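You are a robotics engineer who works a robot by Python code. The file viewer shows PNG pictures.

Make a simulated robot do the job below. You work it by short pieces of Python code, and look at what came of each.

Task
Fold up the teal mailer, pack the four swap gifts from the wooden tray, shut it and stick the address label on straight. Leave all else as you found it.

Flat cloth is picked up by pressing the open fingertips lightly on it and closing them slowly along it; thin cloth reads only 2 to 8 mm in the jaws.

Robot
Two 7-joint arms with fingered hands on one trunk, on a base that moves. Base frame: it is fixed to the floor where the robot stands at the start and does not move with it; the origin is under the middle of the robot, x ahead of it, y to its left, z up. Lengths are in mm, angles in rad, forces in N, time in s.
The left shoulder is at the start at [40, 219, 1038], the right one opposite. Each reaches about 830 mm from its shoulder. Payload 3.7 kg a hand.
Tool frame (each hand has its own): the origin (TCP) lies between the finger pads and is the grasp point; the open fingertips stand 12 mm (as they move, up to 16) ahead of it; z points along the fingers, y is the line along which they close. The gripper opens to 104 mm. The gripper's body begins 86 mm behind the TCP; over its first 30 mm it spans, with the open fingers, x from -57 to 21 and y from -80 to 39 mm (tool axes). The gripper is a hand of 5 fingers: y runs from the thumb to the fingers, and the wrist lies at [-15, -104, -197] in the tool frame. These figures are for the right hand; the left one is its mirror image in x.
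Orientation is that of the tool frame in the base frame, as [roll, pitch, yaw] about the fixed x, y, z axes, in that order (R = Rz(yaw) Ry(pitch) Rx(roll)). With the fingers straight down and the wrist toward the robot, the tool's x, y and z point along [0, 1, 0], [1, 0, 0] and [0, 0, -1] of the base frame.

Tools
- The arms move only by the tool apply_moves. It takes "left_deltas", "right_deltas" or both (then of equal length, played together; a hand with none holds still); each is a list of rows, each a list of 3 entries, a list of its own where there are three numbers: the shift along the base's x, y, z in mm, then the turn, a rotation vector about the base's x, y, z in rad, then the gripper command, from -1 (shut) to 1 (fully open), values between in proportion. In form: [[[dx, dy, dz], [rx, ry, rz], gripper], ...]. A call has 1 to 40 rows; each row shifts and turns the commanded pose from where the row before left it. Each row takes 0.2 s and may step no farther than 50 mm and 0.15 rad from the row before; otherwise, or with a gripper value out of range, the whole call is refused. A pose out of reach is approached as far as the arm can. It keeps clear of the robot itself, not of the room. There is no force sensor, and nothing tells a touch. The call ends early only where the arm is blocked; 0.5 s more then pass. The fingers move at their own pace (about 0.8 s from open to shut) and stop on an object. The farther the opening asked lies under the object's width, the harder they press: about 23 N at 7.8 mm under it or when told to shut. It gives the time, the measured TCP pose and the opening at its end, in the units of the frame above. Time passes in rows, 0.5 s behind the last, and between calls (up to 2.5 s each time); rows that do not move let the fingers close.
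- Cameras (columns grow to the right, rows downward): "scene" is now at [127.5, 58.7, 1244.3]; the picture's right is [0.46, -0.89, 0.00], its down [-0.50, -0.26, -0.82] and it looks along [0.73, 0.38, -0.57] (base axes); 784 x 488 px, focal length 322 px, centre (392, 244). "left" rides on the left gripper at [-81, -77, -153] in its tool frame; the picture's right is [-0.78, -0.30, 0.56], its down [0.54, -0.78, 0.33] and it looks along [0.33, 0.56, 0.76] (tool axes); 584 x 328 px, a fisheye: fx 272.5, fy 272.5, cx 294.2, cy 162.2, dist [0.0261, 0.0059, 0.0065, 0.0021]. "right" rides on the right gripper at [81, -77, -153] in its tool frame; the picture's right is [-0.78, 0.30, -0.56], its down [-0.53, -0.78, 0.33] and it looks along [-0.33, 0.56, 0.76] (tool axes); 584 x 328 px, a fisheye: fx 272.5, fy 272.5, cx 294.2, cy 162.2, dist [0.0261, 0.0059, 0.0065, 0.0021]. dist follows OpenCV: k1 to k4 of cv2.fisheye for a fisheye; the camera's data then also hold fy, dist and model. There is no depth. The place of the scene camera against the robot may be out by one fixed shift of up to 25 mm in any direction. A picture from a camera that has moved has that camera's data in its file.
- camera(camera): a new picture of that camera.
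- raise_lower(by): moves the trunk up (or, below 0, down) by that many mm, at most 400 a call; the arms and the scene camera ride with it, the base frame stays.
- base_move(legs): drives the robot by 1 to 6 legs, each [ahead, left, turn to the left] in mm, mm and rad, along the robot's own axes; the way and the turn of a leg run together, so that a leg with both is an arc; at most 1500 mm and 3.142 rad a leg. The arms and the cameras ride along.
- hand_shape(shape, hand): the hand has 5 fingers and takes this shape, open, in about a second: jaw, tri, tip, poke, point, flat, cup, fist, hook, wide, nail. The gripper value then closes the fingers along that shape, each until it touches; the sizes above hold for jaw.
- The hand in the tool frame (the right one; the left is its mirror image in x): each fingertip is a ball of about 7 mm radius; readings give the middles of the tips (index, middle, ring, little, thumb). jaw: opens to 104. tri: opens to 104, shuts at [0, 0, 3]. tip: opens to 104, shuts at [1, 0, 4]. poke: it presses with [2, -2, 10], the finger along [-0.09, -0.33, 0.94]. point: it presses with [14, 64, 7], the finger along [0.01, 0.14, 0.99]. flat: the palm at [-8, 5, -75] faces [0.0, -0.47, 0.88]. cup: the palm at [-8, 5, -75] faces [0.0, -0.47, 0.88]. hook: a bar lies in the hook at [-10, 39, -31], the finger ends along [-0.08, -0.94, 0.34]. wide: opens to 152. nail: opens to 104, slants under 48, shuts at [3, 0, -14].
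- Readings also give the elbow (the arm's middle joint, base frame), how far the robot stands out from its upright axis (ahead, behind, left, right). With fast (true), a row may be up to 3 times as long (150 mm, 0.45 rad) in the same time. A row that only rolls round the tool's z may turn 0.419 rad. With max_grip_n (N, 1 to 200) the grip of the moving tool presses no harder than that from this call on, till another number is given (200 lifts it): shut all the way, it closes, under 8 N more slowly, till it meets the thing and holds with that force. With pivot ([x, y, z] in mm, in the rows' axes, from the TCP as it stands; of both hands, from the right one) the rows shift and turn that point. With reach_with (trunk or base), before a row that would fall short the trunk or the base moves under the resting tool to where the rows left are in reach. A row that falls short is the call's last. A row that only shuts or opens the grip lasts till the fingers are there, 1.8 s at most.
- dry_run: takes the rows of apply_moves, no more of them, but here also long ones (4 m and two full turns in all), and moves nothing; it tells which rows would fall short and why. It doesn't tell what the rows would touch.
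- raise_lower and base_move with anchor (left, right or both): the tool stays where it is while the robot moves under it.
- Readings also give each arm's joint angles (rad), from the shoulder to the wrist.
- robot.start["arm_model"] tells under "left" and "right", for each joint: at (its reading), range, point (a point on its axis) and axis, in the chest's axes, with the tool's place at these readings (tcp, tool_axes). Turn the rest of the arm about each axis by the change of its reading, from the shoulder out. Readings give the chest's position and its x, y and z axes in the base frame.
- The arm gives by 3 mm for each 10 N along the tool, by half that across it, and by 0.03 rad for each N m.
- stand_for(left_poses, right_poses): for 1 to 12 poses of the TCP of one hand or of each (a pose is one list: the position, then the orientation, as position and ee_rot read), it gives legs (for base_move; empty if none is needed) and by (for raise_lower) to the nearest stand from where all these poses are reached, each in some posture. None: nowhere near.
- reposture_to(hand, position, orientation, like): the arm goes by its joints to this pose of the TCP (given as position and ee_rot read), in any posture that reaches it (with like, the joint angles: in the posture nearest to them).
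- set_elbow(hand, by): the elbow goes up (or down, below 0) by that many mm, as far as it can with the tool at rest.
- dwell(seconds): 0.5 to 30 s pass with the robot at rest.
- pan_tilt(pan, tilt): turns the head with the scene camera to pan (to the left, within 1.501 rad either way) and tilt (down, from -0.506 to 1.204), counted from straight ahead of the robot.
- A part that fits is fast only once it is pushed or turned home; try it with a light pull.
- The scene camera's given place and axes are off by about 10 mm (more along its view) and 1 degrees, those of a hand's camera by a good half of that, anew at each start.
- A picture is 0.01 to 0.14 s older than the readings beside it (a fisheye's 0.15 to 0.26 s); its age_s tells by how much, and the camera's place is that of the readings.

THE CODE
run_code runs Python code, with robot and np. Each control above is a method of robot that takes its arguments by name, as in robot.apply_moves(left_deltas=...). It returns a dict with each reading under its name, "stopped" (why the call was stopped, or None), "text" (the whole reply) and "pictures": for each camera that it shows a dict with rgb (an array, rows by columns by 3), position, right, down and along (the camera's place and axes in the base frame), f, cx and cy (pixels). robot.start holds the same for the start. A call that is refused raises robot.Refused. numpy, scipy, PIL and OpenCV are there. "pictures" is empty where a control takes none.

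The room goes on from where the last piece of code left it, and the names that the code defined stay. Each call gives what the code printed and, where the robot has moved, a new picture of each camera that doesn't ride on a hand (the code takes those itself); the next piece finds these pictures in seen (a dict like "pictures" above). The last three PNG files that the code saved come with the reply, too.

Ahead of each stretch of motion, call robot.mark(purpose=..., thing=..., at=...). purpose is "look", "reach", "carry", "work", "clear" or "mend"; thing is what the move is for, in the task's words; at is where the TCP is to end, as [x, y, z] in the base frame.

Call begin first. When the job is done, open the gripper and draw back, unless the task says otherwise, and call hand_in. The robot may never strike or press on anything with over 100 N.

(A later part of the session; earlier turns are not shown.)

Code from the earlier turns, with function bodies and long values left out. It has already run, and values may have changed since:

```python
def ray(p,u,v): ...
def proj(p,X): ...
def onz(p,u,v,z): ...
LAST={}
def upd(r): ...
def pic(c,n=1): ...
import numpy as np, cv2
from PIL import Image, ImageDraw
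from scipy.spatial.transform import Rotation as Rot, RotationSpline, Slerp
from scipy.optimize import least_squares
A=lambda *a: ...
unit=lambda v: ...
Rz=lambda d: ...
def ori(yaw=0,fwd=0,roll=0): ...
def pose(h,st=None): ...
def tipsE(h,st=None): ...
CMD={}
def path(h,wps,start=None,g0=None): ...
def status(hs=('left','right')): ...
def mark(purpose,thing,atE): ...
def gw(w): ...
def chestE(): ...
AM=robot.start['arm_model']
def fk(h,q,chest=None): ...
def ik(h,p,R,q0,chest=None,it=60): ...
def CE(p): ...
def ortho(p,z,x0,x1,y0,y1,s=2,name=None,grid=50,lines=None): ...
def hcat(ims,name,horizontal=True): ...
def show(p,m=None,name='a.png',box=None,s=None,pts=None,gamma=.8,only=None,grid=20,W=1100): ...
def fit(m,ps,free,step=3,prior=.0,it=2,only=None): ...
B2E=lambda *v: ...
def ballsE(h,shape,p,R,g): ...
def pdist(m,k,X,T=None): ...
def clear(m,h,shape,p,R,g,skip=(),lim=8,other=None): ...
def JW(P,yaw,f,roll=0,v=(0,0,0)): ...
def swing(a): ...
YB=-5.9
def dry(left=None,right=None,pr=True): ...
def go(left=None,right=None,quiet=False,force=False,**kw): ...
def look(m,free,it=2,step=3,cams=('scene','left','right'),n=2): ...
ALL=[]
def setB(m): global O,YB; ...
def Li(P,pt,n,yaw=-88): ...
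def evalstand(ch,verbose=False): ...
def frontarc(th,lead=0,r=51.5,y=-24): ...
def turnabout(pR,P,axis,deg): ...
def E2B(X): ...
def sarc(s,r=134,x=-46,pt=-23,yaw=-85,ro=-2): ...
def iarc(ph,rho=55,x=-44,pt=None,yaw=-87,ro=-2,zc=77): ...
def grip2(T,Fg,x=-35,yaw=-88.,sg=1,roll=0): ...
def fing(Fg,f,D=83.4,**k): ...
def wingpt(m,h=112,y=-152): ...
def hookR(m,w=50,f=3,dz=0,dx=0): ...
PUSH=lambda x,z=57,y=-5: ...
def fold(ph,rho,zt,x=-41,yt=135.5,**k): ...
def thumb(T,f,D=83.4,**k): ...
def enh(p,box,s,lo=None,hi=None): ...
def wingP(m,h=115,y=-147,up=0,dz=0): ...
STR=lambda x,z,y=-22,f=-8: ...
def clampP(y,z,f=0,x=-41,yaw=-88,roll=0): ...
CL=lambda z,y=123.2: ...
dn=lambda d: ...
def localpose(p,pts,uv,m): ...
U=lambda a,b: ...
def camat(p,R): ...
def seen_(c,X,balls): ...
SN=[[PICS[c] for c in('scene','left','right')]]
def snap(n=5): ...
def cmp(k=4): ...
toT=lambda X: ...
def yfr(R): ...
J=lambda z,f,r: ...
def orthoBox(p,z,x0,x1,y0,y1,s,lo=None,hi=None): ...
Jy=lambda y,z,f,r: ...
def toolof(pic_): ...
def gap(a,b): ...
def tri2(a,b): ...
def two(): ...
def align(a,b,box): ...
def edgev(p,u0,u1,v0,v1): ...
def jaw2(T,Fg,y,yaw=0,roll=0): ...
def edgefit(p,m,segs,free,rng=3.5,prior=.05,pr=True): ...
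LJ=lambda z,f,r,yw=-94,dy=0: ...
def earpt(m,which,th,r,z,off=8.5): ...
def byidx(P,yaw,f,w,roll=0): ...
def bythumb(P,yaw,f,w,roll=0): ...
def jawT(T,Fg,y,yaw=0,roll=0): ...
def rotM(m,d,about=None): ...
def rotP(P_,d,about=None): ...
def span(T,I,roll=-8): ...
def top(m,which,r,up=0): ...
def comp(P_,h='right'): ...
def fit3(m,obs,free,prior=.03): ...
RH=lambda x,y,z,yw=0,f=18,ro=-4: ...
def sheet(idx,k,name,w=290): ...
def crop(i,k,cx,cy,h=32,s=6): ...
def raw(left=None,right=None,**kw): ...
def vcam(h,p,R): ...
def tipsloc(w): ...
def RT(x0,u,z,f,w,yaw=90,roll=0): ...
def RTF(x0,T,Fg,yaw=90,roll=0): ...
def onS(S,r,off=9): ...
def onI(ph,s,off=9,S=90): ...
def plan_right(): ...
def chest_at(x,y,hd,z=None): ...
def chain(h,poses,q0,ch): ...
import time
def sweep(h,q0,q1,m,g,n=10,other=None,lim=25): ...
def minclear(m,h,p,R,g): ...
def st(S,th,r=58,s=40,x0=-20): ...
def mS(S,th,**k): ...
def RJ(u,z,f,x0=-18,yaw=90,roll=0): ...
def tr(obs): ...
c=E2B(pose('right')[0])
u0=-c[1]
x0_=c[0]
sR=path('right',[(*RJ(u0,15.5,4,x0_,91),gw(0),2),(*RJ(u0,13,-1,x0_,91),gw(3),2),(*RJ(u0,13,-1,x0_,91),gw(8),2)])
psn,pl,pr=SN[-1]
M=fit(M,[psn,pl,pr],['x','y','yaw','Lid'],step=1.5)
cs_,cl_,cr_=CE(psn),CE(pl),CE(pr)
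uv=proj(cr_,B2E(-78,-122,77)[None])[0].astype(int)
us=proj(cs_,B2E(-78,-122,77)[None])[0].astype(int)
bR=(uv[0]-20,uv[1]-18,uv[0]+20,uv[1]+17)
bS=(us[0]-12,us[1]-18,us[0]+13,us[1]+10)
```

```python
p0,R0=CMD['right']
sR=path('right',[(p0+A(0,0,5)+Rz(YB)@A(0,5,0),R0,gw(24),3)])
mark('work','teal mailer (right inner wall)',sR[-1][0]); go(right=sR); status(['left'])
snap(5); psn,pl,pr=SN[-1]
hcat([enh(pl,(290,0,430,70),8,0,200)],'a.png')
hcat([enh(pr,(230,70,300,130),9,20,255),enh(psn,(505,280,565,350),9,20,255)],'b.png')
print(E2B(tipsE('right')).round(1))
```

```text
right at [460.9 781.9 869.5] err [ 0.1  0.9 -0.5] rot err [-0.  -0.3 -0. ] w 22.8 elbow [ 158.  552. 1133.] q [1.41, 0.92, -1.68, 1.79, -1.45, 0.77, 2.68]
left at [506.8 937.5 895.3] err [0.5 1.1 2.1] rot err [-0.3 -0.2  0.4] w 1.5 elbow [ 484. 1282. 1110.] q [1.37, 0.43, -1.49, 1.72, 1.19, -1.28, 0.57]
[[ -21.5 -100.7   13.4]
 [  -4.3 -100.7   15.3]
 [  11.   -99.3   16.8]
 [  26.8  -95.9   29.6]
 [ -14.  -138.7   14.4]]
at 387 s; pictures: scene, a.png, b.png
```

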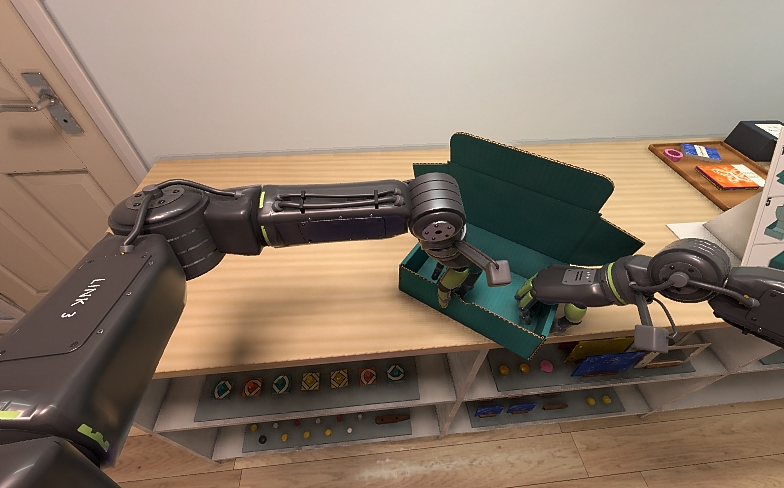

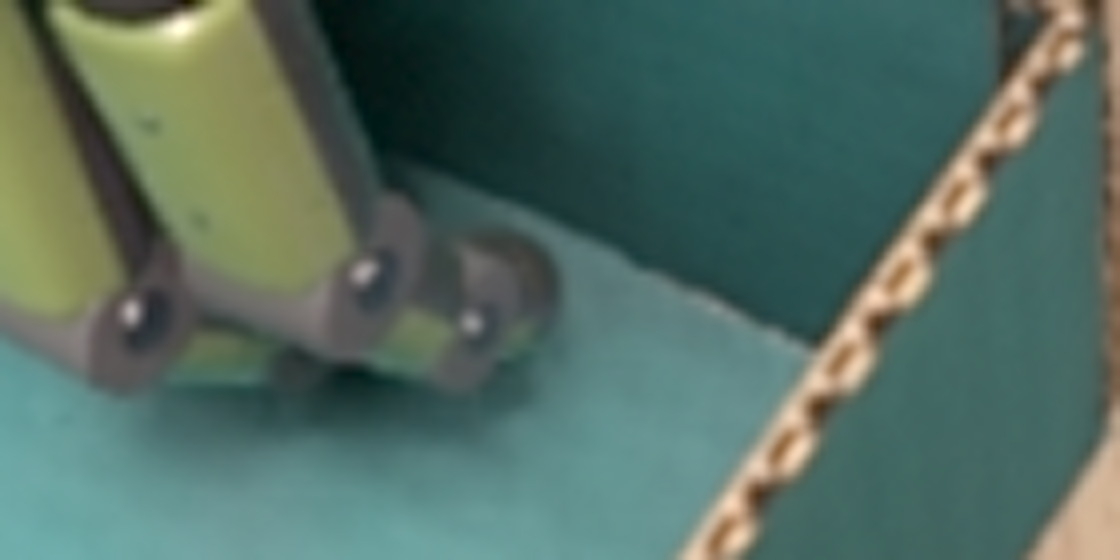

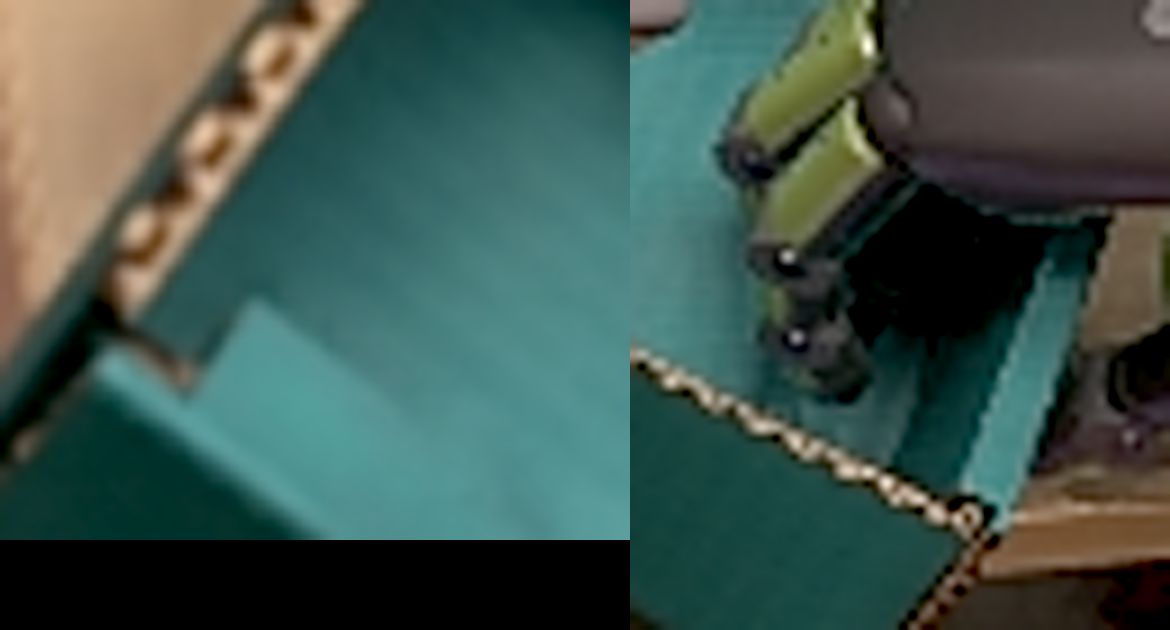

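```python
M.update(Sr=90,Pr=78,Ir=102,Pl=78,Il=102,eFr=90,eBr=90,eFl=90,eBl=90,F=88,Wl=0)
mark('look','wooden tray',pose('right')[0])
upd(robot.pan_tilt(pan=-0.62,tilt=0.5))
pt=pic('scene',10); TR0=pt
show(pt,None,'a.png',grid=40)
c=CE(pt); uv=proj(c,A([(880,80,860)]))[0].astype(int); print(uv,c['position'])
show(pt,None,'b.png',box=(uv[0]-75,uv[1]-60,uv[0]+75,uv[1]+50),gamma=1)
ortho(pt,860,650,1070,-250,300,2,'c.png')
```

```text
a.png box (0, 0, 784, 488) s 1.4
[382 221] [ 179.2  963.5 1401.3]
b.png box (np.int64(307), np.int64(161), np.int64(457), np.int64(271)) s 7.3
at 389 s; pictures: scene, a.png, b.png, c.png
```

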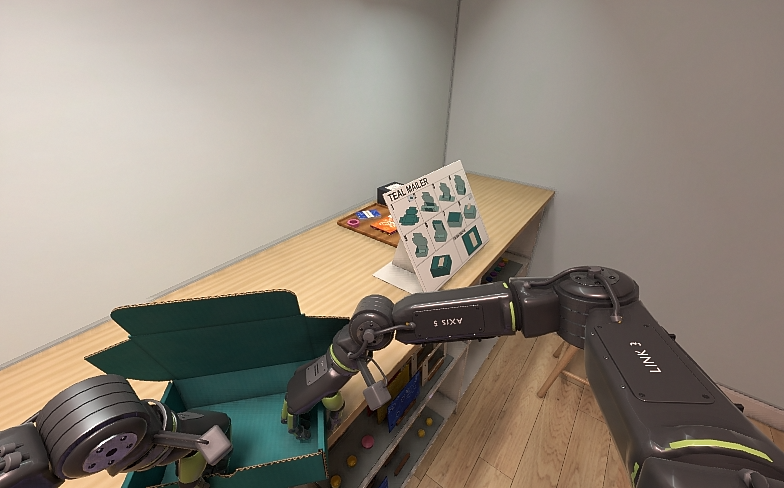

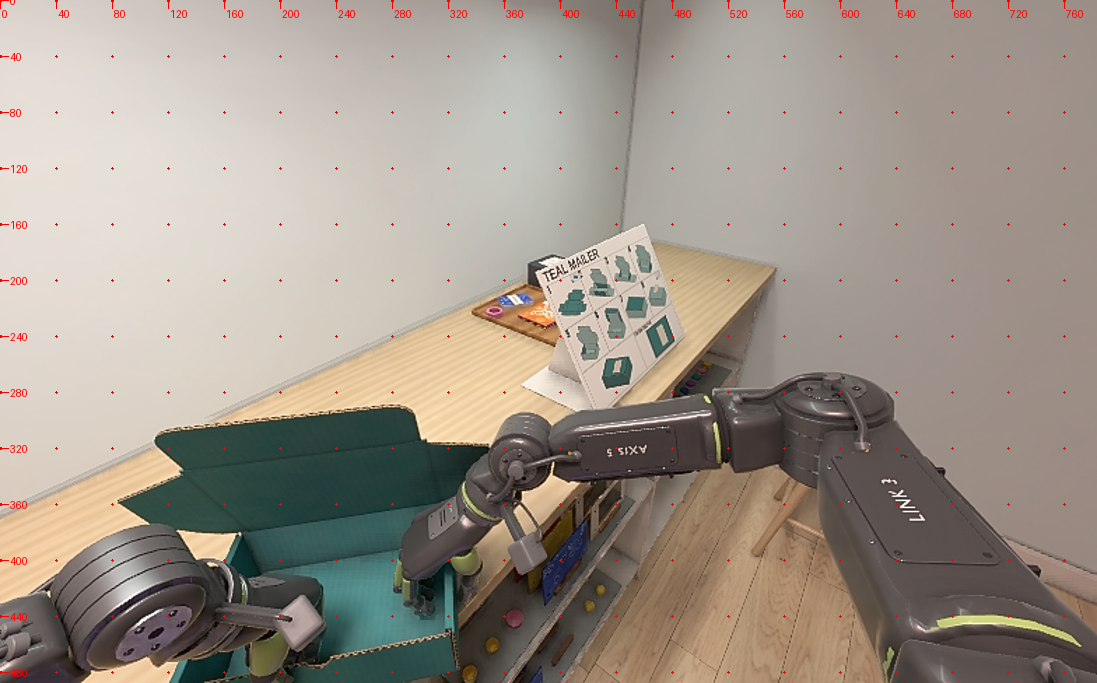

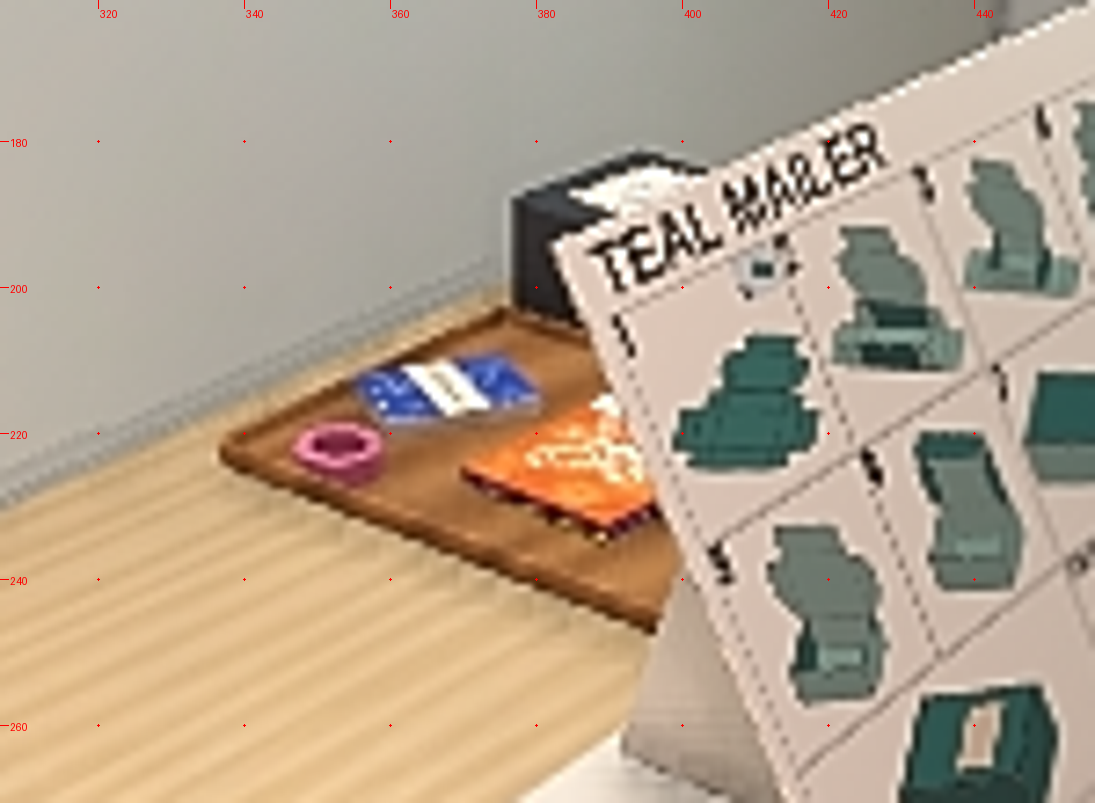

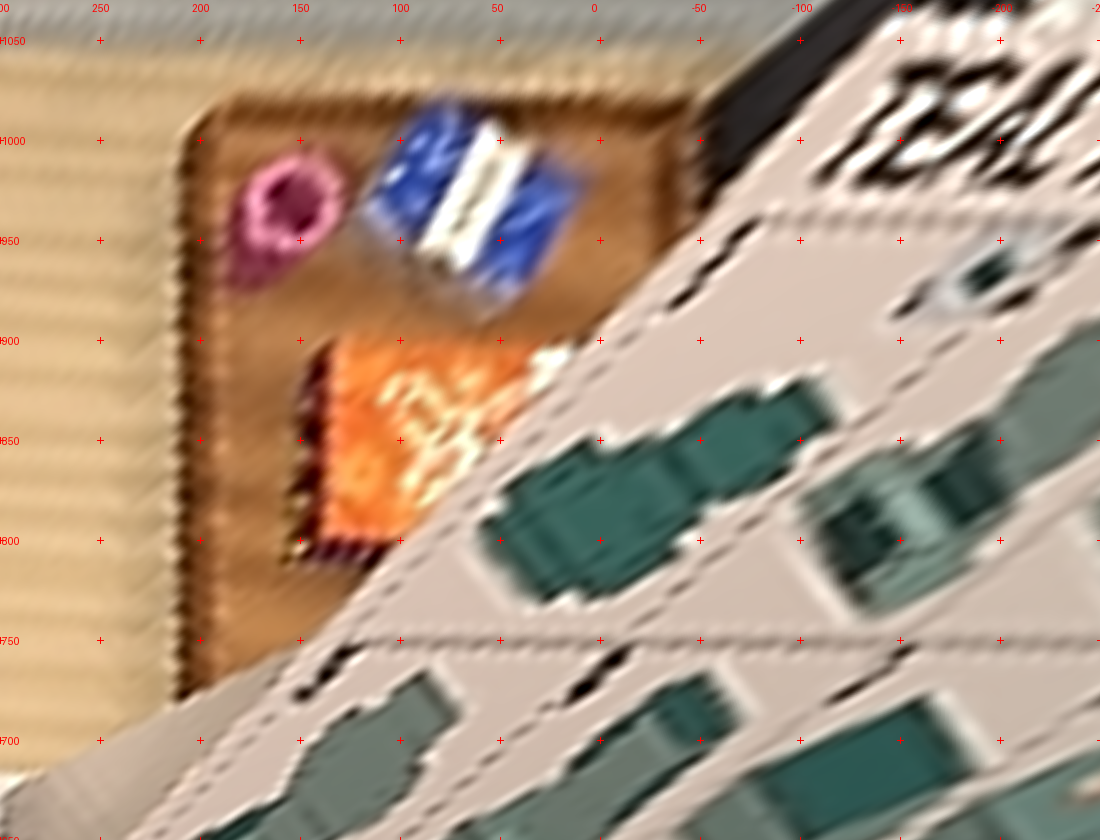

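```python
c=CE(pt)
show(pt,None,'a.png',box=(330,150,510,310),gamma=1)
for nm,uv in(('BL',(424,294.5)),('BR',(489.5,241)),('plate rear-left',(372.5,275))): print(nm,onz(c,*uv,851).round(0))
def ony(c,u,v,y):
    d=ray(c,u,v); d=d[1] if isinstance(d,tuple) else d; return c['position']+d*(y-c['position'][1])/d[1]
for y in(340,370,400): print(y,ony(c,382,193,y).round(0),ony(c,459,160,y-420).round(0))
# every stored picture that may show the tray
allp=[p for s in ALL+SN for p in s]
for k,v in list(globals().items()):
    if isinstance(v,dict) and 'rgb' in v and 'along' in v and not any(v is q for q in allp) and k not in('c','cs_','cl_','cr_'): allp.append(v)
allp+=list(robot.start['pictures'].values())
cand=[]
for i,p in enumerate(allp):
    try: cc=CE(p)
    except Exception as e: continue
    X=A([(760,80,865)]); 
    if (X[0]-cc['position'])@cc['along']<=0: continue
    u,v=proj(cc,X)[0]; H_,W_=p['rgb'].shape[:2]
    if 0<u<W_ and 0<v<H_:
        d=cc['position']-X[0]; t=(850+1.09*(X[0][0]-497)-X[0][2])/(d[2]-1.09*d[0]); h=X[0]+t*d
        hid=(0<t<1) and -50<h[1]<370 and 497<h[0]<717
        cand.append((i,p.get('cam'),cc['position'].round(0).tolist(),round(u),round(v),hid))
seen_=set()
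for q in cand:
    key=tuple(np.round(A(q[2])/60))
    if key not in seen_: seen_.add(key); print(q)
```

```text
a.png box (330, 150, 510, 310) s 5.5
BL [519. 355. 851.]
BR [496. -42. 851.]
plate rear-left [688. 371. 851.]
340 [ 676.  340. 1100.] [ 666.  -80. 1101.]
370 [ 652.  370. 1114.] [ 652.  -50. 1109.]
400 [ 628.  400. 1129.] [ 638.  -20. 1118.]
(0, 'scene', [274.0, 1093.0, 1362.0], 701, 172, np.True_)
(1, 'left', [752.0, 1300.0, 991.0], 278, 23, np.False_)
(4, 'left', [578.0, 1322.0, 1050.0], 267, 67, np.False_)
(7, 'left', [472.0, 1315.0, 1023.0], 229, 39, np.False_)
(10, 'left', [437.0, 1305.0, 1003.0], 205, 18, np.False_)
(13, 'left', [578.0, 1324.0, 1047.0], 286, 49, np.False_)
(19, 'left', [638.0, 1322.0, 1027.0], 294, 38, np.False_)
(22, 'left', [465.0, 1279.0, 964.0], 221, 17, np.False_)
(27, 'scene', [212.0, 1067.0, 1362.0], 759, 194, np.True_)
(32, 'right', [219.0, 1009.0, 791.0], 416, 325, np.False_)
(33, 'scene', [209.0, 1068.0, 1363.0], 757, 194, np.True_)
(35, 'right', [330.0, 1003.0, 1008.0], 491, 253, np.False_)
(38, 'right', [421.0, 1002.0, 1058.0], 530, 244, np.False_)
(40, 'left', [590.0, 1332.0, 933.0], 255, 10, np.False_)
(43, 'left', [591.0, 1362.0, 937.0], 256, 10, np.False_)
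(52, 'left', [315.0, 1297.0, 955.0], 265, 8, np.False_)
(53, 'right', [455.0, 1000.0, 1065.0], 545, 246, np.False_)
(55, 'left', [517.0, 1237.0, 1015.0], 140, 63, np.False_)
(61, 'left', [468.0, 1459.0, 931.0], 226, 17, np.False_)
(64, 'left', [461.0, 1384.0, 1011.0], 228, 33, np.False_)
(67, 'left', [451.0, 1290.0, 1055.0], 234, 44, np.False_)
(70, 'left', [457.0, 1239.0, 1053.0], 210, 40, np.False_)
(76, 'left', [487.0, 1335.0, 980.0], 333, 184, np.False_)
(79, 'left', [478.0, 1199.0, 1011.0], 270, 110, np.False_)
(83, 'right', [560.0, 855.0, 1175.0], 459, 289, np.False_)
(86, 'right', [476.0, 861.0, 1165.0], 464, 264, np.False_)
(88, 'left', [478.0, 1143.0, 1040.0], 191, 55, np.False_)
(91, 'left', [474.0, 1126.0, 1052.0], 165, 34, np.False_)
(106, 'left', [472.0, 1146.0, 1113.0], 163, 33, np.False_)
(116, 'right', [515.0, 856.0, 1163.0], 449, 277, np.False_)
(119, 'right', [429.0, 869.0, 1114.0], 429, 287, np.False_)
(133, 'left', [446.0, 1157.0, 962.0], 208, 50, np.False_)
(157, 'left', [450.0, 1157.0, 949.0], 208, 52, np.False_)
(173, 'right', [488.0, 956.0, 980.0], 502, 258, np.False_)
(188, 'right', [399.0, 1140.0, 1061.0], 468, 261, np.False_)
(191, 'right', [399.0, 1140.0, 1048.0], 471, 259, np.False_)
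(194, 'right', [434.0, 806.0, 991.0], 471, 306, np.False_)
(197, 'right', [456.0, 804.0, 957.0], 488, 323, np.False_)
(200, 'right', [445.0, 810.0, 939.0], 482, 323, np.False_)
(206, 'right', [427.0, 941.0, 1039.0], 472, 235, np.False_)
(209, 'right', [495.0, 840.0, 1032.0], 544, 208, np.False_)
(212, 'right', [536.0, 831.0, 1031.0], 537, 277, np.False_)
(215, 'right', [454.0, 922.0, 1038.0], 491, 283, np.False_)
(218, 'right', [513.0, 892.0, 1078.0], 460, 271, np.False_)
(224, 'right', [339.0, 1117.0, 1006.0], 474, 282, np.False_)
(227, 'right', [353.0, 1098.0, 1009.0], 475, 288, np.False_)
(236, 'right', [386.0, 1105.0, 1050.0], 481, 314, np.False_)
(438, 'scene', [141.0, -51.0, 1256.0], 197, 254, np.True_)
(439, 'left', [406.0, 29.0, 1249.0], 250, 247, np.True_)
(440, 'scene', [144.0, 37.0, 1256.0], 434, 228, np.True_)
(442, 'left', [408.0, 32.0, 1245.0], 248, 243, np.True_)
(444, 'scene', [131.0, 84.0, 1298.0], 565, 371, np.True_)
(449, 'left', [364.0, 182.0, 1249.0], 297, 104, np.True_)
(452, 'right', [185.0, -350.0, 794.0], 7, 107, np.False_)
(462, 'scene', [115.0, 961.0, 1374.0], 691, 215, np.True_)
(466, 'scene', [179.0, 964.0, 1401.0], 408, 229, np.True_)
(475, 'right', [368.0, 966.0, 973.0], 516, 297, np.False_)
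(495, 'left', [603.0, 1275.0, 975.0], 272, 62, np.False_)
(498, 'left', [406.0, 1277.0, 984.0], 183, 33, np.False_)
(501, 'left', [564.0, 1266.0, 977.0], 186, 30, np.False_)
(504, 'left', [651.0, 1283.0, 993.0], 277, 38, np.False_)
(508, 'right', [524.0, 1030.0, 1008.0], 531, 271, np.False_)
(510, 'left', [649.0, 1318.0, 983.0], 276, 36, np.False_)
(513, 'left', [650.0, 1375.0, 980.0], 275, 34, np.False_)
(514, 'right', [426.0, 1003.0, 1007.0], 530, 263, np.False_)
(516, 'left', [758.0, 1363.0, 985.0], 284, 20, np.False_)
at 389 s; pictures: a.png
```

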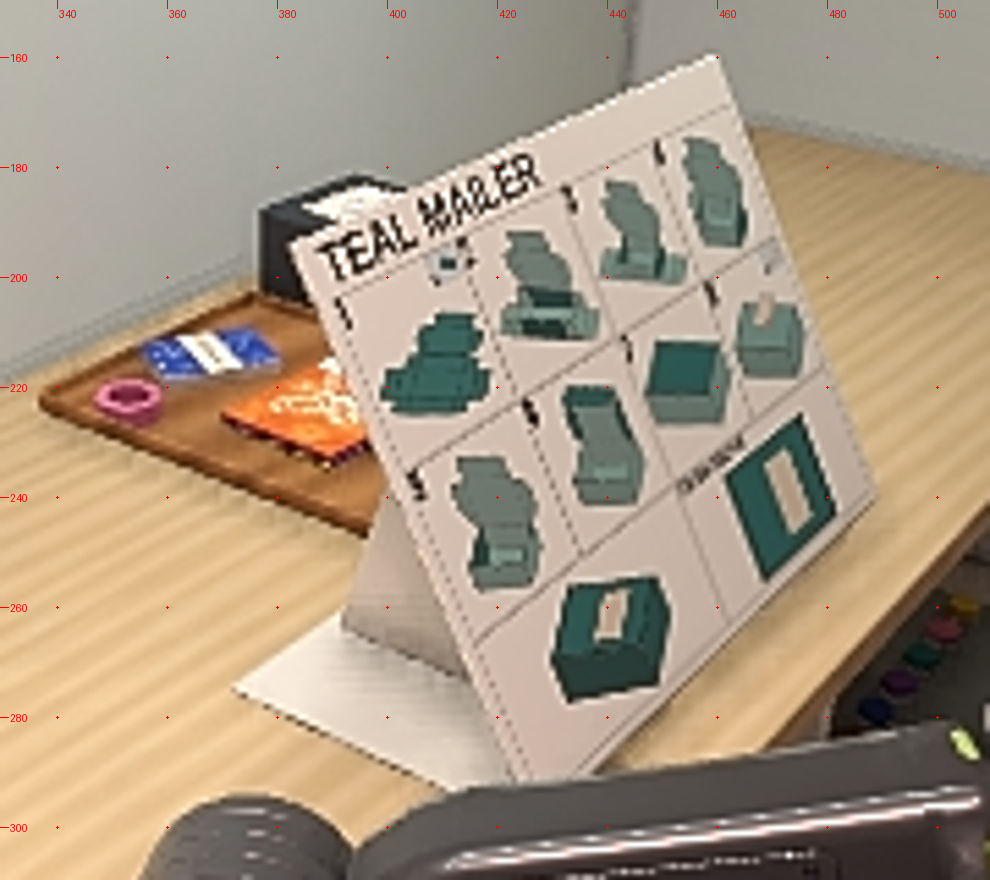

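```python
ims=[]
for i in(1,516,83,116,212,218):
    p=allp[i]; cc=CE(p); u,v=proj(cc,A([(830,80,865)]))[0].astype(int); H_,W_=p['rgb'].shape[:2]
    b=(max(0,u-50),max(0,v-35),min(W_,u+50),min(H_,v+35))
    ims.append(Image.fromarray(p['rgb'][b[1]:b[3],b[0]:b[2]]).resize(((b[2]-b[0])*5,(b[3]-b[1])*5),Image.BICUBIC))
hcat(ims[:3],'a.png'); hcat(ims[3:],'b.png')
ortho(allp[0],860,600,1070,-150,300,2,'c.png')
```

```text
at 389 s; pictures: a.png, b.png, c.png
```

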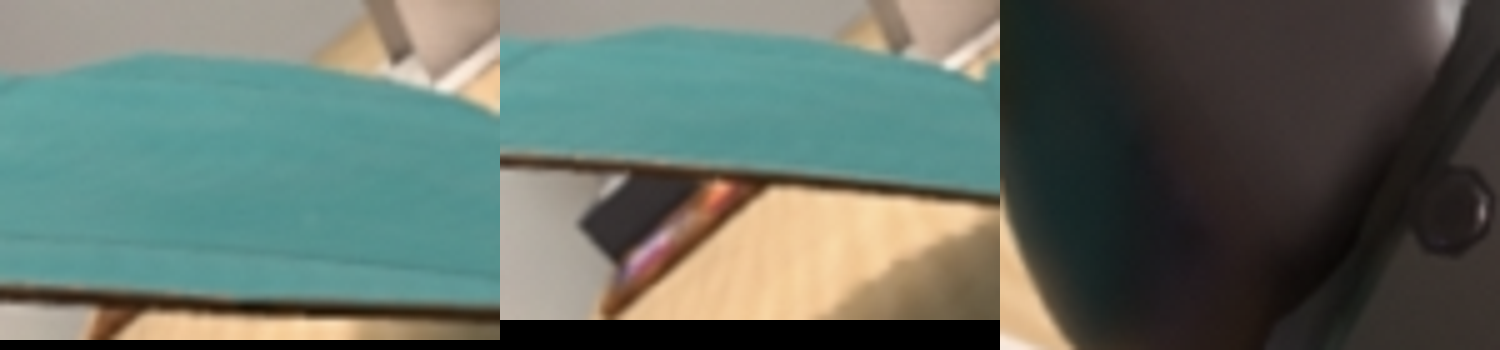

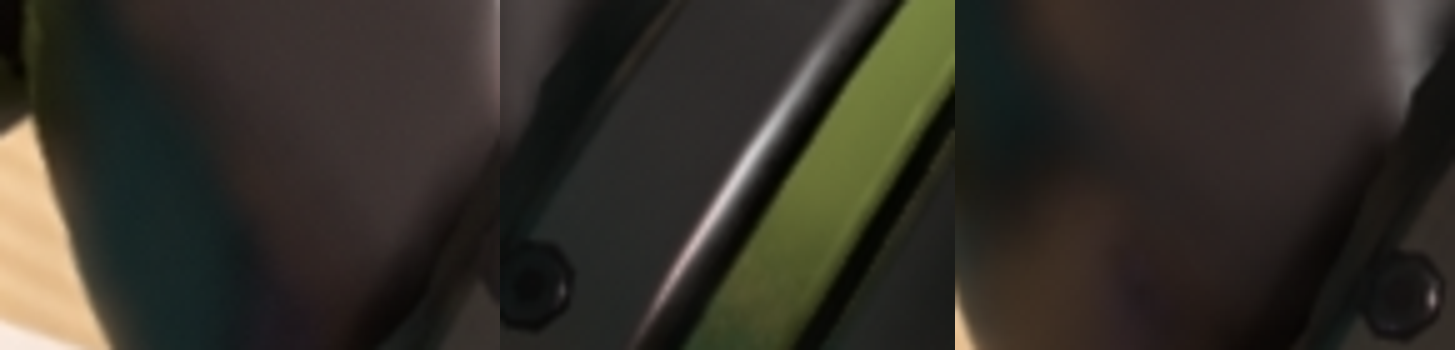

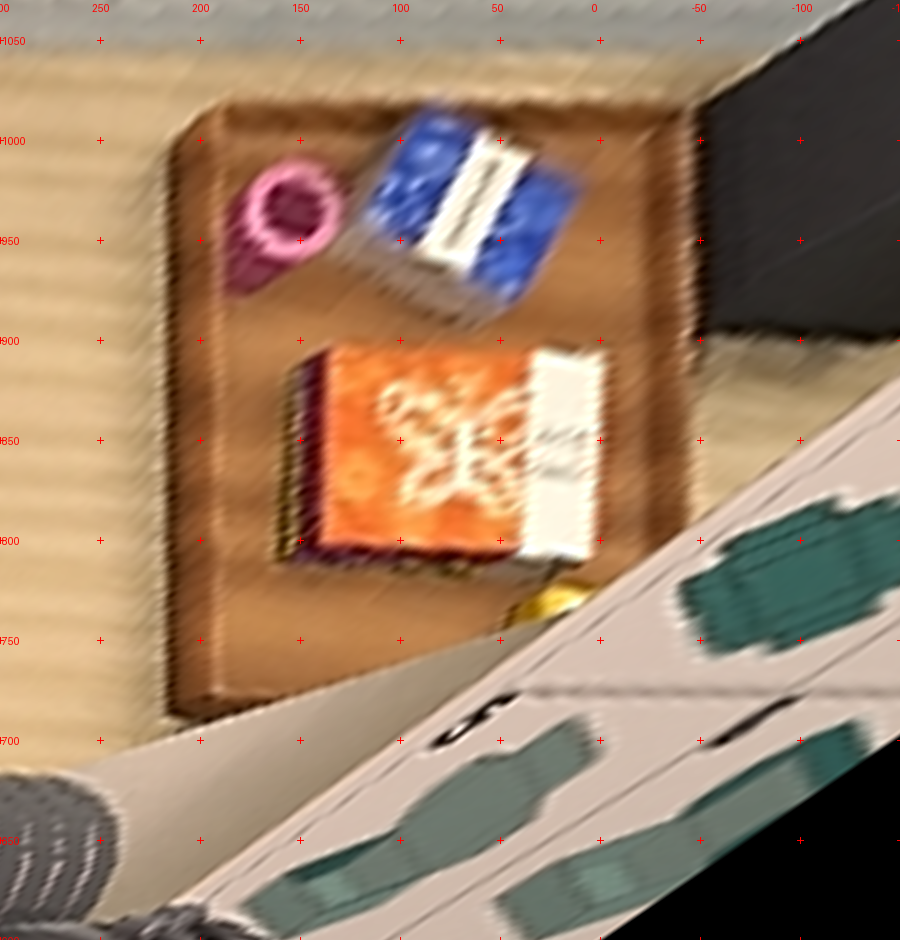

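```python
CARD=(A(497,-52,850),A(158,0,264),A(0,425,0))
def dcard(X):
    o,a,b=CARD; d=X-o; s=np.clip(d@a/(a@a),0,1); t=np.clip(d@b/(b@b),0,1)
    return np.linalg.norm(d-s[:,None]*a-t[:,None]*b,axis=1)
def armballs(h,q,ch=None,shape='jaw',g=0.):
    p,R,pts,_=fk(h,q,ch); S,E,Wr=pts[1],pts[3],pts[5]
    t=np.linspace(0,1,9)[:,None]
    X=np.vstack([S+(E-S)*t,E+(Wr-E)*t]); r=np.r_[np.full(9,62.),np.linspace(60,48,9)]
    Y,r2,_=ballsE(h,shape,p,R,g); return np.vstack([X,Y]),np.r_[r,r2]
def cardclr(h,q,ch=None,g=0.):
    X,r=armballs(h,q,ch,g=g); return (dcard(X)-r).min()
def allsols(h,p,R,ch,n=40,seed=0):
    rng=np.random.default_rng(seed); lo,hi=np.array(AM[h]['range']).T; out=[]
    for i in range(n):
        q0=rng.uniform(lo+.2,hi-.2); q0[3]=1.3
        q,e=ik(h,p,R,q0,ch,it=50)
        if e<.003: out.append((cardclr(h,q,ch),np.minimum(q-lo,hi-q).min(),q,fk(h,q,ch)[2][3]))
    return out
print(LAST['trunk travel left (down, up)'],chestE()[0])
pts=fk('right',LAST['right_joint angles'])[2]; print(np.linalg.norm(pts[3]-pts[1]),np.linalg.norm(pts[5]-pts[3]))
ch=chest_at(185,290,55,1228)
T={'orange0':(A(838,85,862),ori(0,-12)),'orange180':(A(838,85,862),ori(180,0)),'washi':(A(945,170,866),ori(0,0)),'blue':(A(955,82,866),ori(-27,0)),'blue63':(A(955,82,866),ori(63,0)),'yellow90':(A(750,30,866),ori(-90,-10)),'yellow-90':(A(750,30,866),ori(90,-10)),'yellow180':(A(750,30,866),ori(180,0)),'label':(A(900,-130,915),ori(-10,20))}
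t0=time.time()
for k,(p,R) in T.items():
    o=allsols('right',p,R,ch); o=[s for s in o if s[1]>.15]; o.sort(key=lambda s:-s[0])
    print(k,len(o))
    for s in o[:3]: print('   clr %.0f m %.2f'%s[:2],s[2].round(2).tolist(),s[3].round(0))
print(time.time()-t0)
```

```text
[-407.0, 64.0] [  68.  1065.  1168.5]
317.78954076849993 293.5124441376691
orange0 22
   clr 52 m 0.35 [2.19, 0.87, 2.22, 1.68, -1.21, -0.46, -1.94] [ 690.  193. 1329.]
   clr 48 m 0.35 [2.62, 1.05, 2.16, 1.68, 2.1, 0.16, 0.74] [ 668.  107. 1347.]
   clr 47 m 0.39 [1.86, 0.7, 2.17, 1.68, 2.01, 0.74, 1.41] [ 695.  262. 1283.]
orange180 5
   clr 18 m 0.19 [1.44, 0.88, 2.37, 0.68, 0.75, 1.66, -0.44] [ 703.  211. 1189.]
   clr 9 m 0.29 [1.39, 0.85, 2.27, 0.68, 0.88, 1.7, -0.47] [ 702.  218. 1178.]
   clr 5 m 0.29 [1.37, 0.84, 2.23, 0.68, 0.94, 1.71, -0.49] [ 701.  220. 1174.]
washi 17
   clr 67 m 0.23 [1.82, 0.63, 2.34, 1.45, -0.93, -0.51, -1.75] [ 690.  289. 1276.]
   clr 44 m 0.38 [1.64, 0.5, 2.19, 1.45, 2.25, 0.69, 1.63] [ 679.  330. 1234.]
   clr 37 m 0.65 [0.3, 1.68, -1.02, 1.45, -2.21, 0.52, -1.75] [ 652.   25. 1247.]
blue 17
   clr 81 m 0.15 [1.95, 0.84, 2.42, 1.34, -0.87, -0.12, -1.68] [ 700.  221. 1289.]
   clr 50 m 0.77 [-0.04, 1.73, -0.83, 1.34, -2.09, 0.62, -1.41] [ 656.   34. 1263.]
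   clr 41 m 0.73 [0.38, 1.69, -1.16, 1.34, -2.13, 0.69, -1.48] [ 649.   21. 1249.]
blue63 10
   clr 21 m 0.19 [1.2, 1.45, -2.37, 0.53, 0.28, 1.03, 1.38] [ 670.   58. 1196.]
   clr 6 m 0.50 [0.26, 1.47, -1.03, 0.53, -0.18, 1.03, 1.51] [ 659.   41. 1182.]
   clr -27 m 0.50 [-0.19, 1.32, 0.03, 0.53, 2.25, -1.12, -1.46] [ 644.   31. 1147.]
yellow90 17
   clr 23 m 0.33 [2.28, 0.83, 2.23, 1.88, 2.12, -0.18, 2.44] [ 682.  196. 1350.]
   clr 23 m 0.34 [2.14, 0.75, 2.23, 1.88, -0.17, 0.1, -1.48] [ 686.  229. 1337.]
   clr 23 m 0.34 [2.14, 0.75, 2.23, 1.88, -0.09, 0.1, -1.55] [ 686.  231. 1336.]
yellow-90 11
   clr 29 m 0.51 [1.92, 0.99, 2.06, 1.51, 1.36, 1.29, 0.16] [ 701.  171. 1273.]
   clr 29 m 0.38 [2.59, 1.13, 1.88, 1.51, 0.9, 0.94, 0.34] [ 669.   89. 1325.]
   clr 29 m 0.22 [-0.0, 1.97, -1.51, 1.51, -2.65, -0.79, -2.56] [ 636.   32. 1332.]
yellow180 9
   clr 77 m 0.22 [1.95, 0.98, 2.34, 1.25, 0.3, 1.24, -0.51] [ 702.  178. 1276.]
   clr 60 m 0.34 [1.67, 0.83, 2.22, 1.25, 0.68, 1.35, -0.73] [ 705.  229. 1236.]
   clr 40 m 0.40 [1.56, 0.77, 2.16, 1.25, 0.83, 1.42, -0.81] [ 703.  246. 1214.]
label 18
   clr 14 m 0.29 [1.65, 1.15, 2.12, 1.37, 2.58, 1.07, 1.15] [ 697.  126. 1226.]
   clr 14 m 0.35 [1.87, 1.2, 2.04, 1.37, 2.51, 1.02, 1.05] [ 692.  109. 1248.]
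   clr 14 m 0.56 [1.95, 1.21, 2.01, 1.37, -0.65, -1.0, -2.12] [ 690.  104. 1254.]
11.565655708312988
at 389 s; pictures: none, as the robot has not moved
```

```python
def elbowpos(S,Wr,a,side):
    d=Wr-S; D=np.linalg.norm(d); L1,L2=317.8,293.5
    if D>L1+L2-8: return None
    n=d/D; x=(D*D+L1*L1-L2*L2)/(2*D); r=np.sqrt(L1*L1-x*x); up=unit(A(0,0,1)-n*n[2]); lat=np.cross(up,n)*side
    return S+n*x+r*(np.cos(np.radians(a))*lat+np.sin(np.radians(a))*up)
def geoclr(h,S,p,R,a):
    Wr=p+R@A(-15 if h=='right' else 15,-104,-197); E=elbowpos(S,Wr,a,1 if h=='left' else -1)
    if E is None: return -99,-99
    t=np.linspace(0,1,13)[:,None]; X=np.vstack([S+(E-S)*t,E+(Wr-E)*t]); r=np.r_[np.full(13,62.),np.linspace(60,48,13)]
    Y,r2,_=ballsE(h,'jaw',p,R,0.)
    return (dcard(X)-r).min(),(dcard(Y)-r2).min()
IT={'orange':(A(838,85,862),(0,180,90,-90)),'washi':(A(945,170,866),(0,-45,45,90,-90)),'blue':(A(955,82,866),(-27,63,-117)),'yellow':(A(750,30,866),(180,135,-135,90,-90))}
for h,Ss in(('right',((385,100),(385,200),(385,300),(400,200))),('left',((385,250),(385,350),(385,450),(400,350)))):
  for S in Ss:
    S=A(*S,1228); print(h,S)
    for k,(p,yws) in IT.items():
        row=[]
        for a in(20,45,70,90):
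            b=max((min(geoclr(h,S,p,ori(yw,f),a)),yw,f) for yw in yws for f in(-25,-12,0,12))
            row.append('%d°: %3.0f (%d,%d)'%(a,*b))
        print('   %-7s'%k,' | '.join(row))
```

```text
right [ 385.  100. 1228.]
   orange  20°:  23 (180,-25) | 45°:  67 (180,-25) | 70°:  90 (180,-12) | 90°:  95 (180,-12)
   washi   20°:  28 (0,-12) | 45°:  73 (0,-12) | 70°:  93 (0,-12) | 90°:  96 (0,-12)
   blue    20°:  23 (-27,-12) | 45°:  68 (-27,-12) | 70°:  92 (-27,-12) | 90°:  97 (-27,-12)
   yellow  20°:  38 (90,12) | 45°:  49 (180,0) | 70°:  75 (180,0) | 90°:  83 (180,0)
right [ 385.  200. 1228.]
   orange  20°:  10 (180,-25) | 45°:  53 (180,-25) | 70°:  79 (180,-12) | 90°:  89 (180,-12)
   washi   20°:  24 (-45,-12) | 45°:  69 (-45,-12) | 70°:  92 (-45,-12) | 90°:  98 (-45,-12)
   blue    20°:  11 (-27,-12) | 45°:  54 (-27,-12) | 70°:  82 (-27,-12) | 90°:  91 (-27,-12)
   yellow  20°:  -4 (90,12) | 45°:  33 (-135,0) | 70°:  61 (180,0) | 90°:  73 (180,0)
right [ 385.  300. 1228.]
   orange  20°:  -3 (180,-25) | 45°:  37 (180,-25) | 70°:  64 (180,-25) | 90°:  77 (180,-25)
   washi   20°:  13 (-90,-25) | 45°:  55 (-45,-12) | 70°:  83 (-45,-12) | 90°:  92 (-45,-12)
   blue    20°:  -1 (-27,-12) | 45°:  34 (-27,-12) | 70°:  59 (-27,-12) | 90°:  70 (-27,-12)
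   yellow  20°: -18 (180,-12) | 45°:  16 (-135,0) | 70°:  44 (-135,12) | 90°:  57 (-135,12)
right [ 400.  200. 1228.]
   orange  20°:  15 (180,-12) | 45°:  62 (180,-12) | 70°:  91 (180,-12) | 90°: 101 (180,-12)
   washi   20°:  30 (-45,-12) | 45°:  79 (-45,-12) | 70°: 103 (-45,-12) | 90°: 108 (-45,-12)
   blue    20°:  17 (-117,-25) | 45°:  63 (-27,-12) | 70°:  92 (-27,-12) | 90°: 103 (-27,-12)
   yellow  20°:  -1 (90,12) | 45°:  39 (-135,12) | 70°:  69 (180,0) | 90°:  82 (180,0)
left [ 385.  250. 1228.]
   orange  20°:  38 (0,-25) | 45°:  76 (-90,-25) | 70°:  87 (-90,-25) | 90°:  85 (-90,-12)
   washi   20°:  28 (0,-12) | 45°:  74 (0,-12) | 70°:  93 (0,-12) | 90°:  96 (0,-12)
   blue    20°:  21 (-27,-12) | 45°:  66 (-27,0) | 70°:  82 (-27,-12) | 90°:  85 (-27,-12)
   yellow  20°:  37 (-135,-12) | 45°:  63 (-135,0) | 70°:  72 (-135,0) | 90°:  68 (-135,0)
left [ 385.  350. 1228.]
   orange  20°:  31 (0,-12) | 45°:  68 (-90,-12) | 70°:  76 (-90,-12) | 90°:  72 (-90,-12)
   washi   20°:  34 (-45,0) | 45°:  65 (0,-12) | 70°:  85 (0,-12) | 90°:  83 (-45,-12)
   blue    20°:  14 (-27,0) | 45°:  54 (-27,0) | 70°:  68 (-27,0) | 90°:  64 (-27,0)
   yellow  20°:  29 (-135,-12) | 45°:  52 (-135,-12) | 70°:  57 (-135,0) | 90°:  50 (-135,0)
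left [ 385.  450. 1228.]
   orange  20°:  22 (-90,12) | 45°:  45 (-90,0) | 70°:  53 (-90,0) | 90°:  47 (-90,0)
   washi   20°:  48 (-45,12) | 45°:  57 (-45,0) | 70°:  68 (-45,0) | 90°:  65 (-45,0)
   blue    20°:  -4 (-27,12) | 45°:  25 (-27,12) | 70°:  30 (-27,12) | 90°:  24 (-27,12)
   yellow  20°:  16 (-90,0) | 45°:  27 (-90,0) | 70°:  24 (-90,0) | 90°:  16 (-90,-12)
left [ 400.  350. 1228.]
   orange  20°:  37 (0,-12) | 45°:  75 (-90,-12) | 70°:  86 (-90,-12) | 90°:  81 (-90,-12)
   washi   20°:  41 (-45,12) | 45°:  74 (0,0) | 70°:  96 (0,-12) | 90°:  94 (-45,0)
   blue    20°:  19 (-27,0) | 45°:  61 (-27,0) | 70°:  80 (-27,0) | 90°:  75 (-27,0)
   yellow  20°:  37 (-135,-25) | 45°:  63 (-135,0) | 70°:  67 (-135,0) | 90°:  59 (-135,0)
at 389 s; pictures: none, as the robot has not moved
```

```python
print(np.round(AM['right']['axis'],2).tolist()); print(np.round(AM['right']['point'],0).tolist(), AM['right']['at'])
def ikE(h,p,R,Et,q0,ch,it=80):
    lo,hi=np.array(AM[h]['range']).T
    def f(q):
        P,Q,pts,_=fk(h,q,ch); return np.r_[(P-p),200*Rot.from_matrix(Q@R.T).as_rotvec(),.3*(pts[3]-Et)]
    o=least_squares(f,np.clip(q0,lo+.03,hi-.03),bounds=(lo+.02,hi-.02),max_nfev=it); return o.x,np.linalg.norm(o.fun[:6]),np.linalg.norm(o.fun[6:])/.3
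for (bx,by,hd) in((190,260,50),(190,210,70)):
    ch=chest_at(bx,by,hd,1228); S=fk('right',LAST['right_joint angles'],ch)[2][1]; print('stand',bx,by,hd,S.round(0))
    for k,p,R in(('blue',A(955,82,866),ori(-27,-12)),('orange',A(838,85,862),ori(0,-25))):
        Wr=p+R@A(-15,-104,-197)
        for a in(30,50,70,90,110):
            Et=elbowpos(S,Wr,a,-1); out=[]
            for q0 in([0,1.7,-.8,1.3,-2.1,.6,-1.4],[2.2,1.1,-2.3,1.3,-1,.6,-1.4],[2,.9,2.2,1.4,2,.6,1.4],[2.6,1.6,2.2,1.4,2,.6,1.4]):
                q,e,ee=ikE('right',p,R,Et,A(q0),ch)
                if e<3 and ee<15 and not any(np.abs(q[:3]-o[:3]).max()<.2 for o in out): out.append(q)
            print('  ',k,a,'clr %.0f'%min(geoclr('right',S,p,R,a)),[q.round(2).tolist() for q in out])
```

```text
[[0.0, -1.0, -0.0], [0.63, 0.0, -0.78], [0.74, -0.3, 0.6], [-0.65, -0.09, 0.76], [-0.13, 0.99, 0.0], [-0.8, -0.1, -0.6], [0.6, 0.0, -0.8]]
[[40.0, -153.0, 0.0], [40.0, -221.0, 0.0], [110.0, -250.0, 57.0], [278.0, -298.0, 196.0], [281.0, -203.0, 210.0], [256.0, -6.0, 210.0], [288.0, -6.0, 166.0]] [2.25444, 0.30631, -1.48144, 1.97467, -1.49679, 1.64846, -1.46712]
stand 190 260 50 [ 385.  154. 1228.]
   blue 30 clr 37 [[1.74, 1.46, -2.32, 1.15, -1.77, 0.85, -1.89]]
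   blue 50 clr 68 []
   blue 70 clr 87 [[-1.0, 2.03, -0.18, 1.15, -1.13, 0.46, -1.97]]
   blue 90 clr 95 [[-1.1, 2.21, -0.39, 1.15, -0.5, 0.31, -2.33]]
   blue 110 clr 93 []
   orange 30 clr 26 [[0.88, 1.71, -1.47, 1.51, -1.6, 0.83, -2.39]]
   orange 50 clr 55 [[-0.19, 1.83, -0.68, 1.51, -1.32, 0.58, -2.44], [2.95, 1.31, 2.46, 1.51, 1.83, -0.58, 0.7]]
   orange 70 clr 72 [[-0.58, 2.02, -0.58, 1.51, -0.84, 0.36, -2.7]]
   orange 90 clr 80 [[2.31, 0.93, 2.51, 1.51, 0.15, 0.27, 2.82]]
   orange 110 clr 81 [[2.09, 0.75, 2.41, 1.51, 0.99, 0.41, 2.18]]
stand 190 210 70 [ 409.  177. 1228.]
   blue 30 clr 45 [[1.45, 1.92, -2.05, 1.28, -1.84, 0.83, -1.85]]
   blue 50 clr 80 [[0.82, 1.85, -1.73, 1.28, -1.6, 0.62, -1.8]]
   blue 70 clr 101 [[0.1, 1.86, -1.32, 1.28, -1.27, 0.41, -1.86]]
   blue 90 clr 111 [[-0.49, 1.94, -1.05, 1.28, -0.6, 0.23, -2.28], [2.65, 1.2, 2.09, 1.28, 2.54, -0.23, 0.86]]
   blue 110 clr 104 [[-0.83, 2.03, -0.96, 1.28, 0.31, 0.21, -2.98], [2.23, 1.09, 2.18, 1.29, 0.69, 0.24, 2.98]]
   orange 30 clr 29 [[1.38, 2.13, -2.01, 1.6, -1.64, 0.81, -2.39]]
   orange 50 clr 60 [[0.92, 2.04, -1.86, 1.6, -1.39, 0.55, -2.41]]
   orange 70 clr 78 [[0.38, 2.0, -1.62, 1.6, -0.93, 0.31, -2.66]]
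   orange 90 clr 88 [[2.95, 1.12, 1.79, 1.6, 0.25, 0.22, 2.65]]
   orange 110 clr 91 [[-0.68, 2.1, -1.17, 1.6, -2.01, -0.39, -1.17], [2.46, 1.04, 1.97, 1.6, 1.14, 0.39, 1.97]]
at 389 s; pictures: none, as the robot has not moved
```

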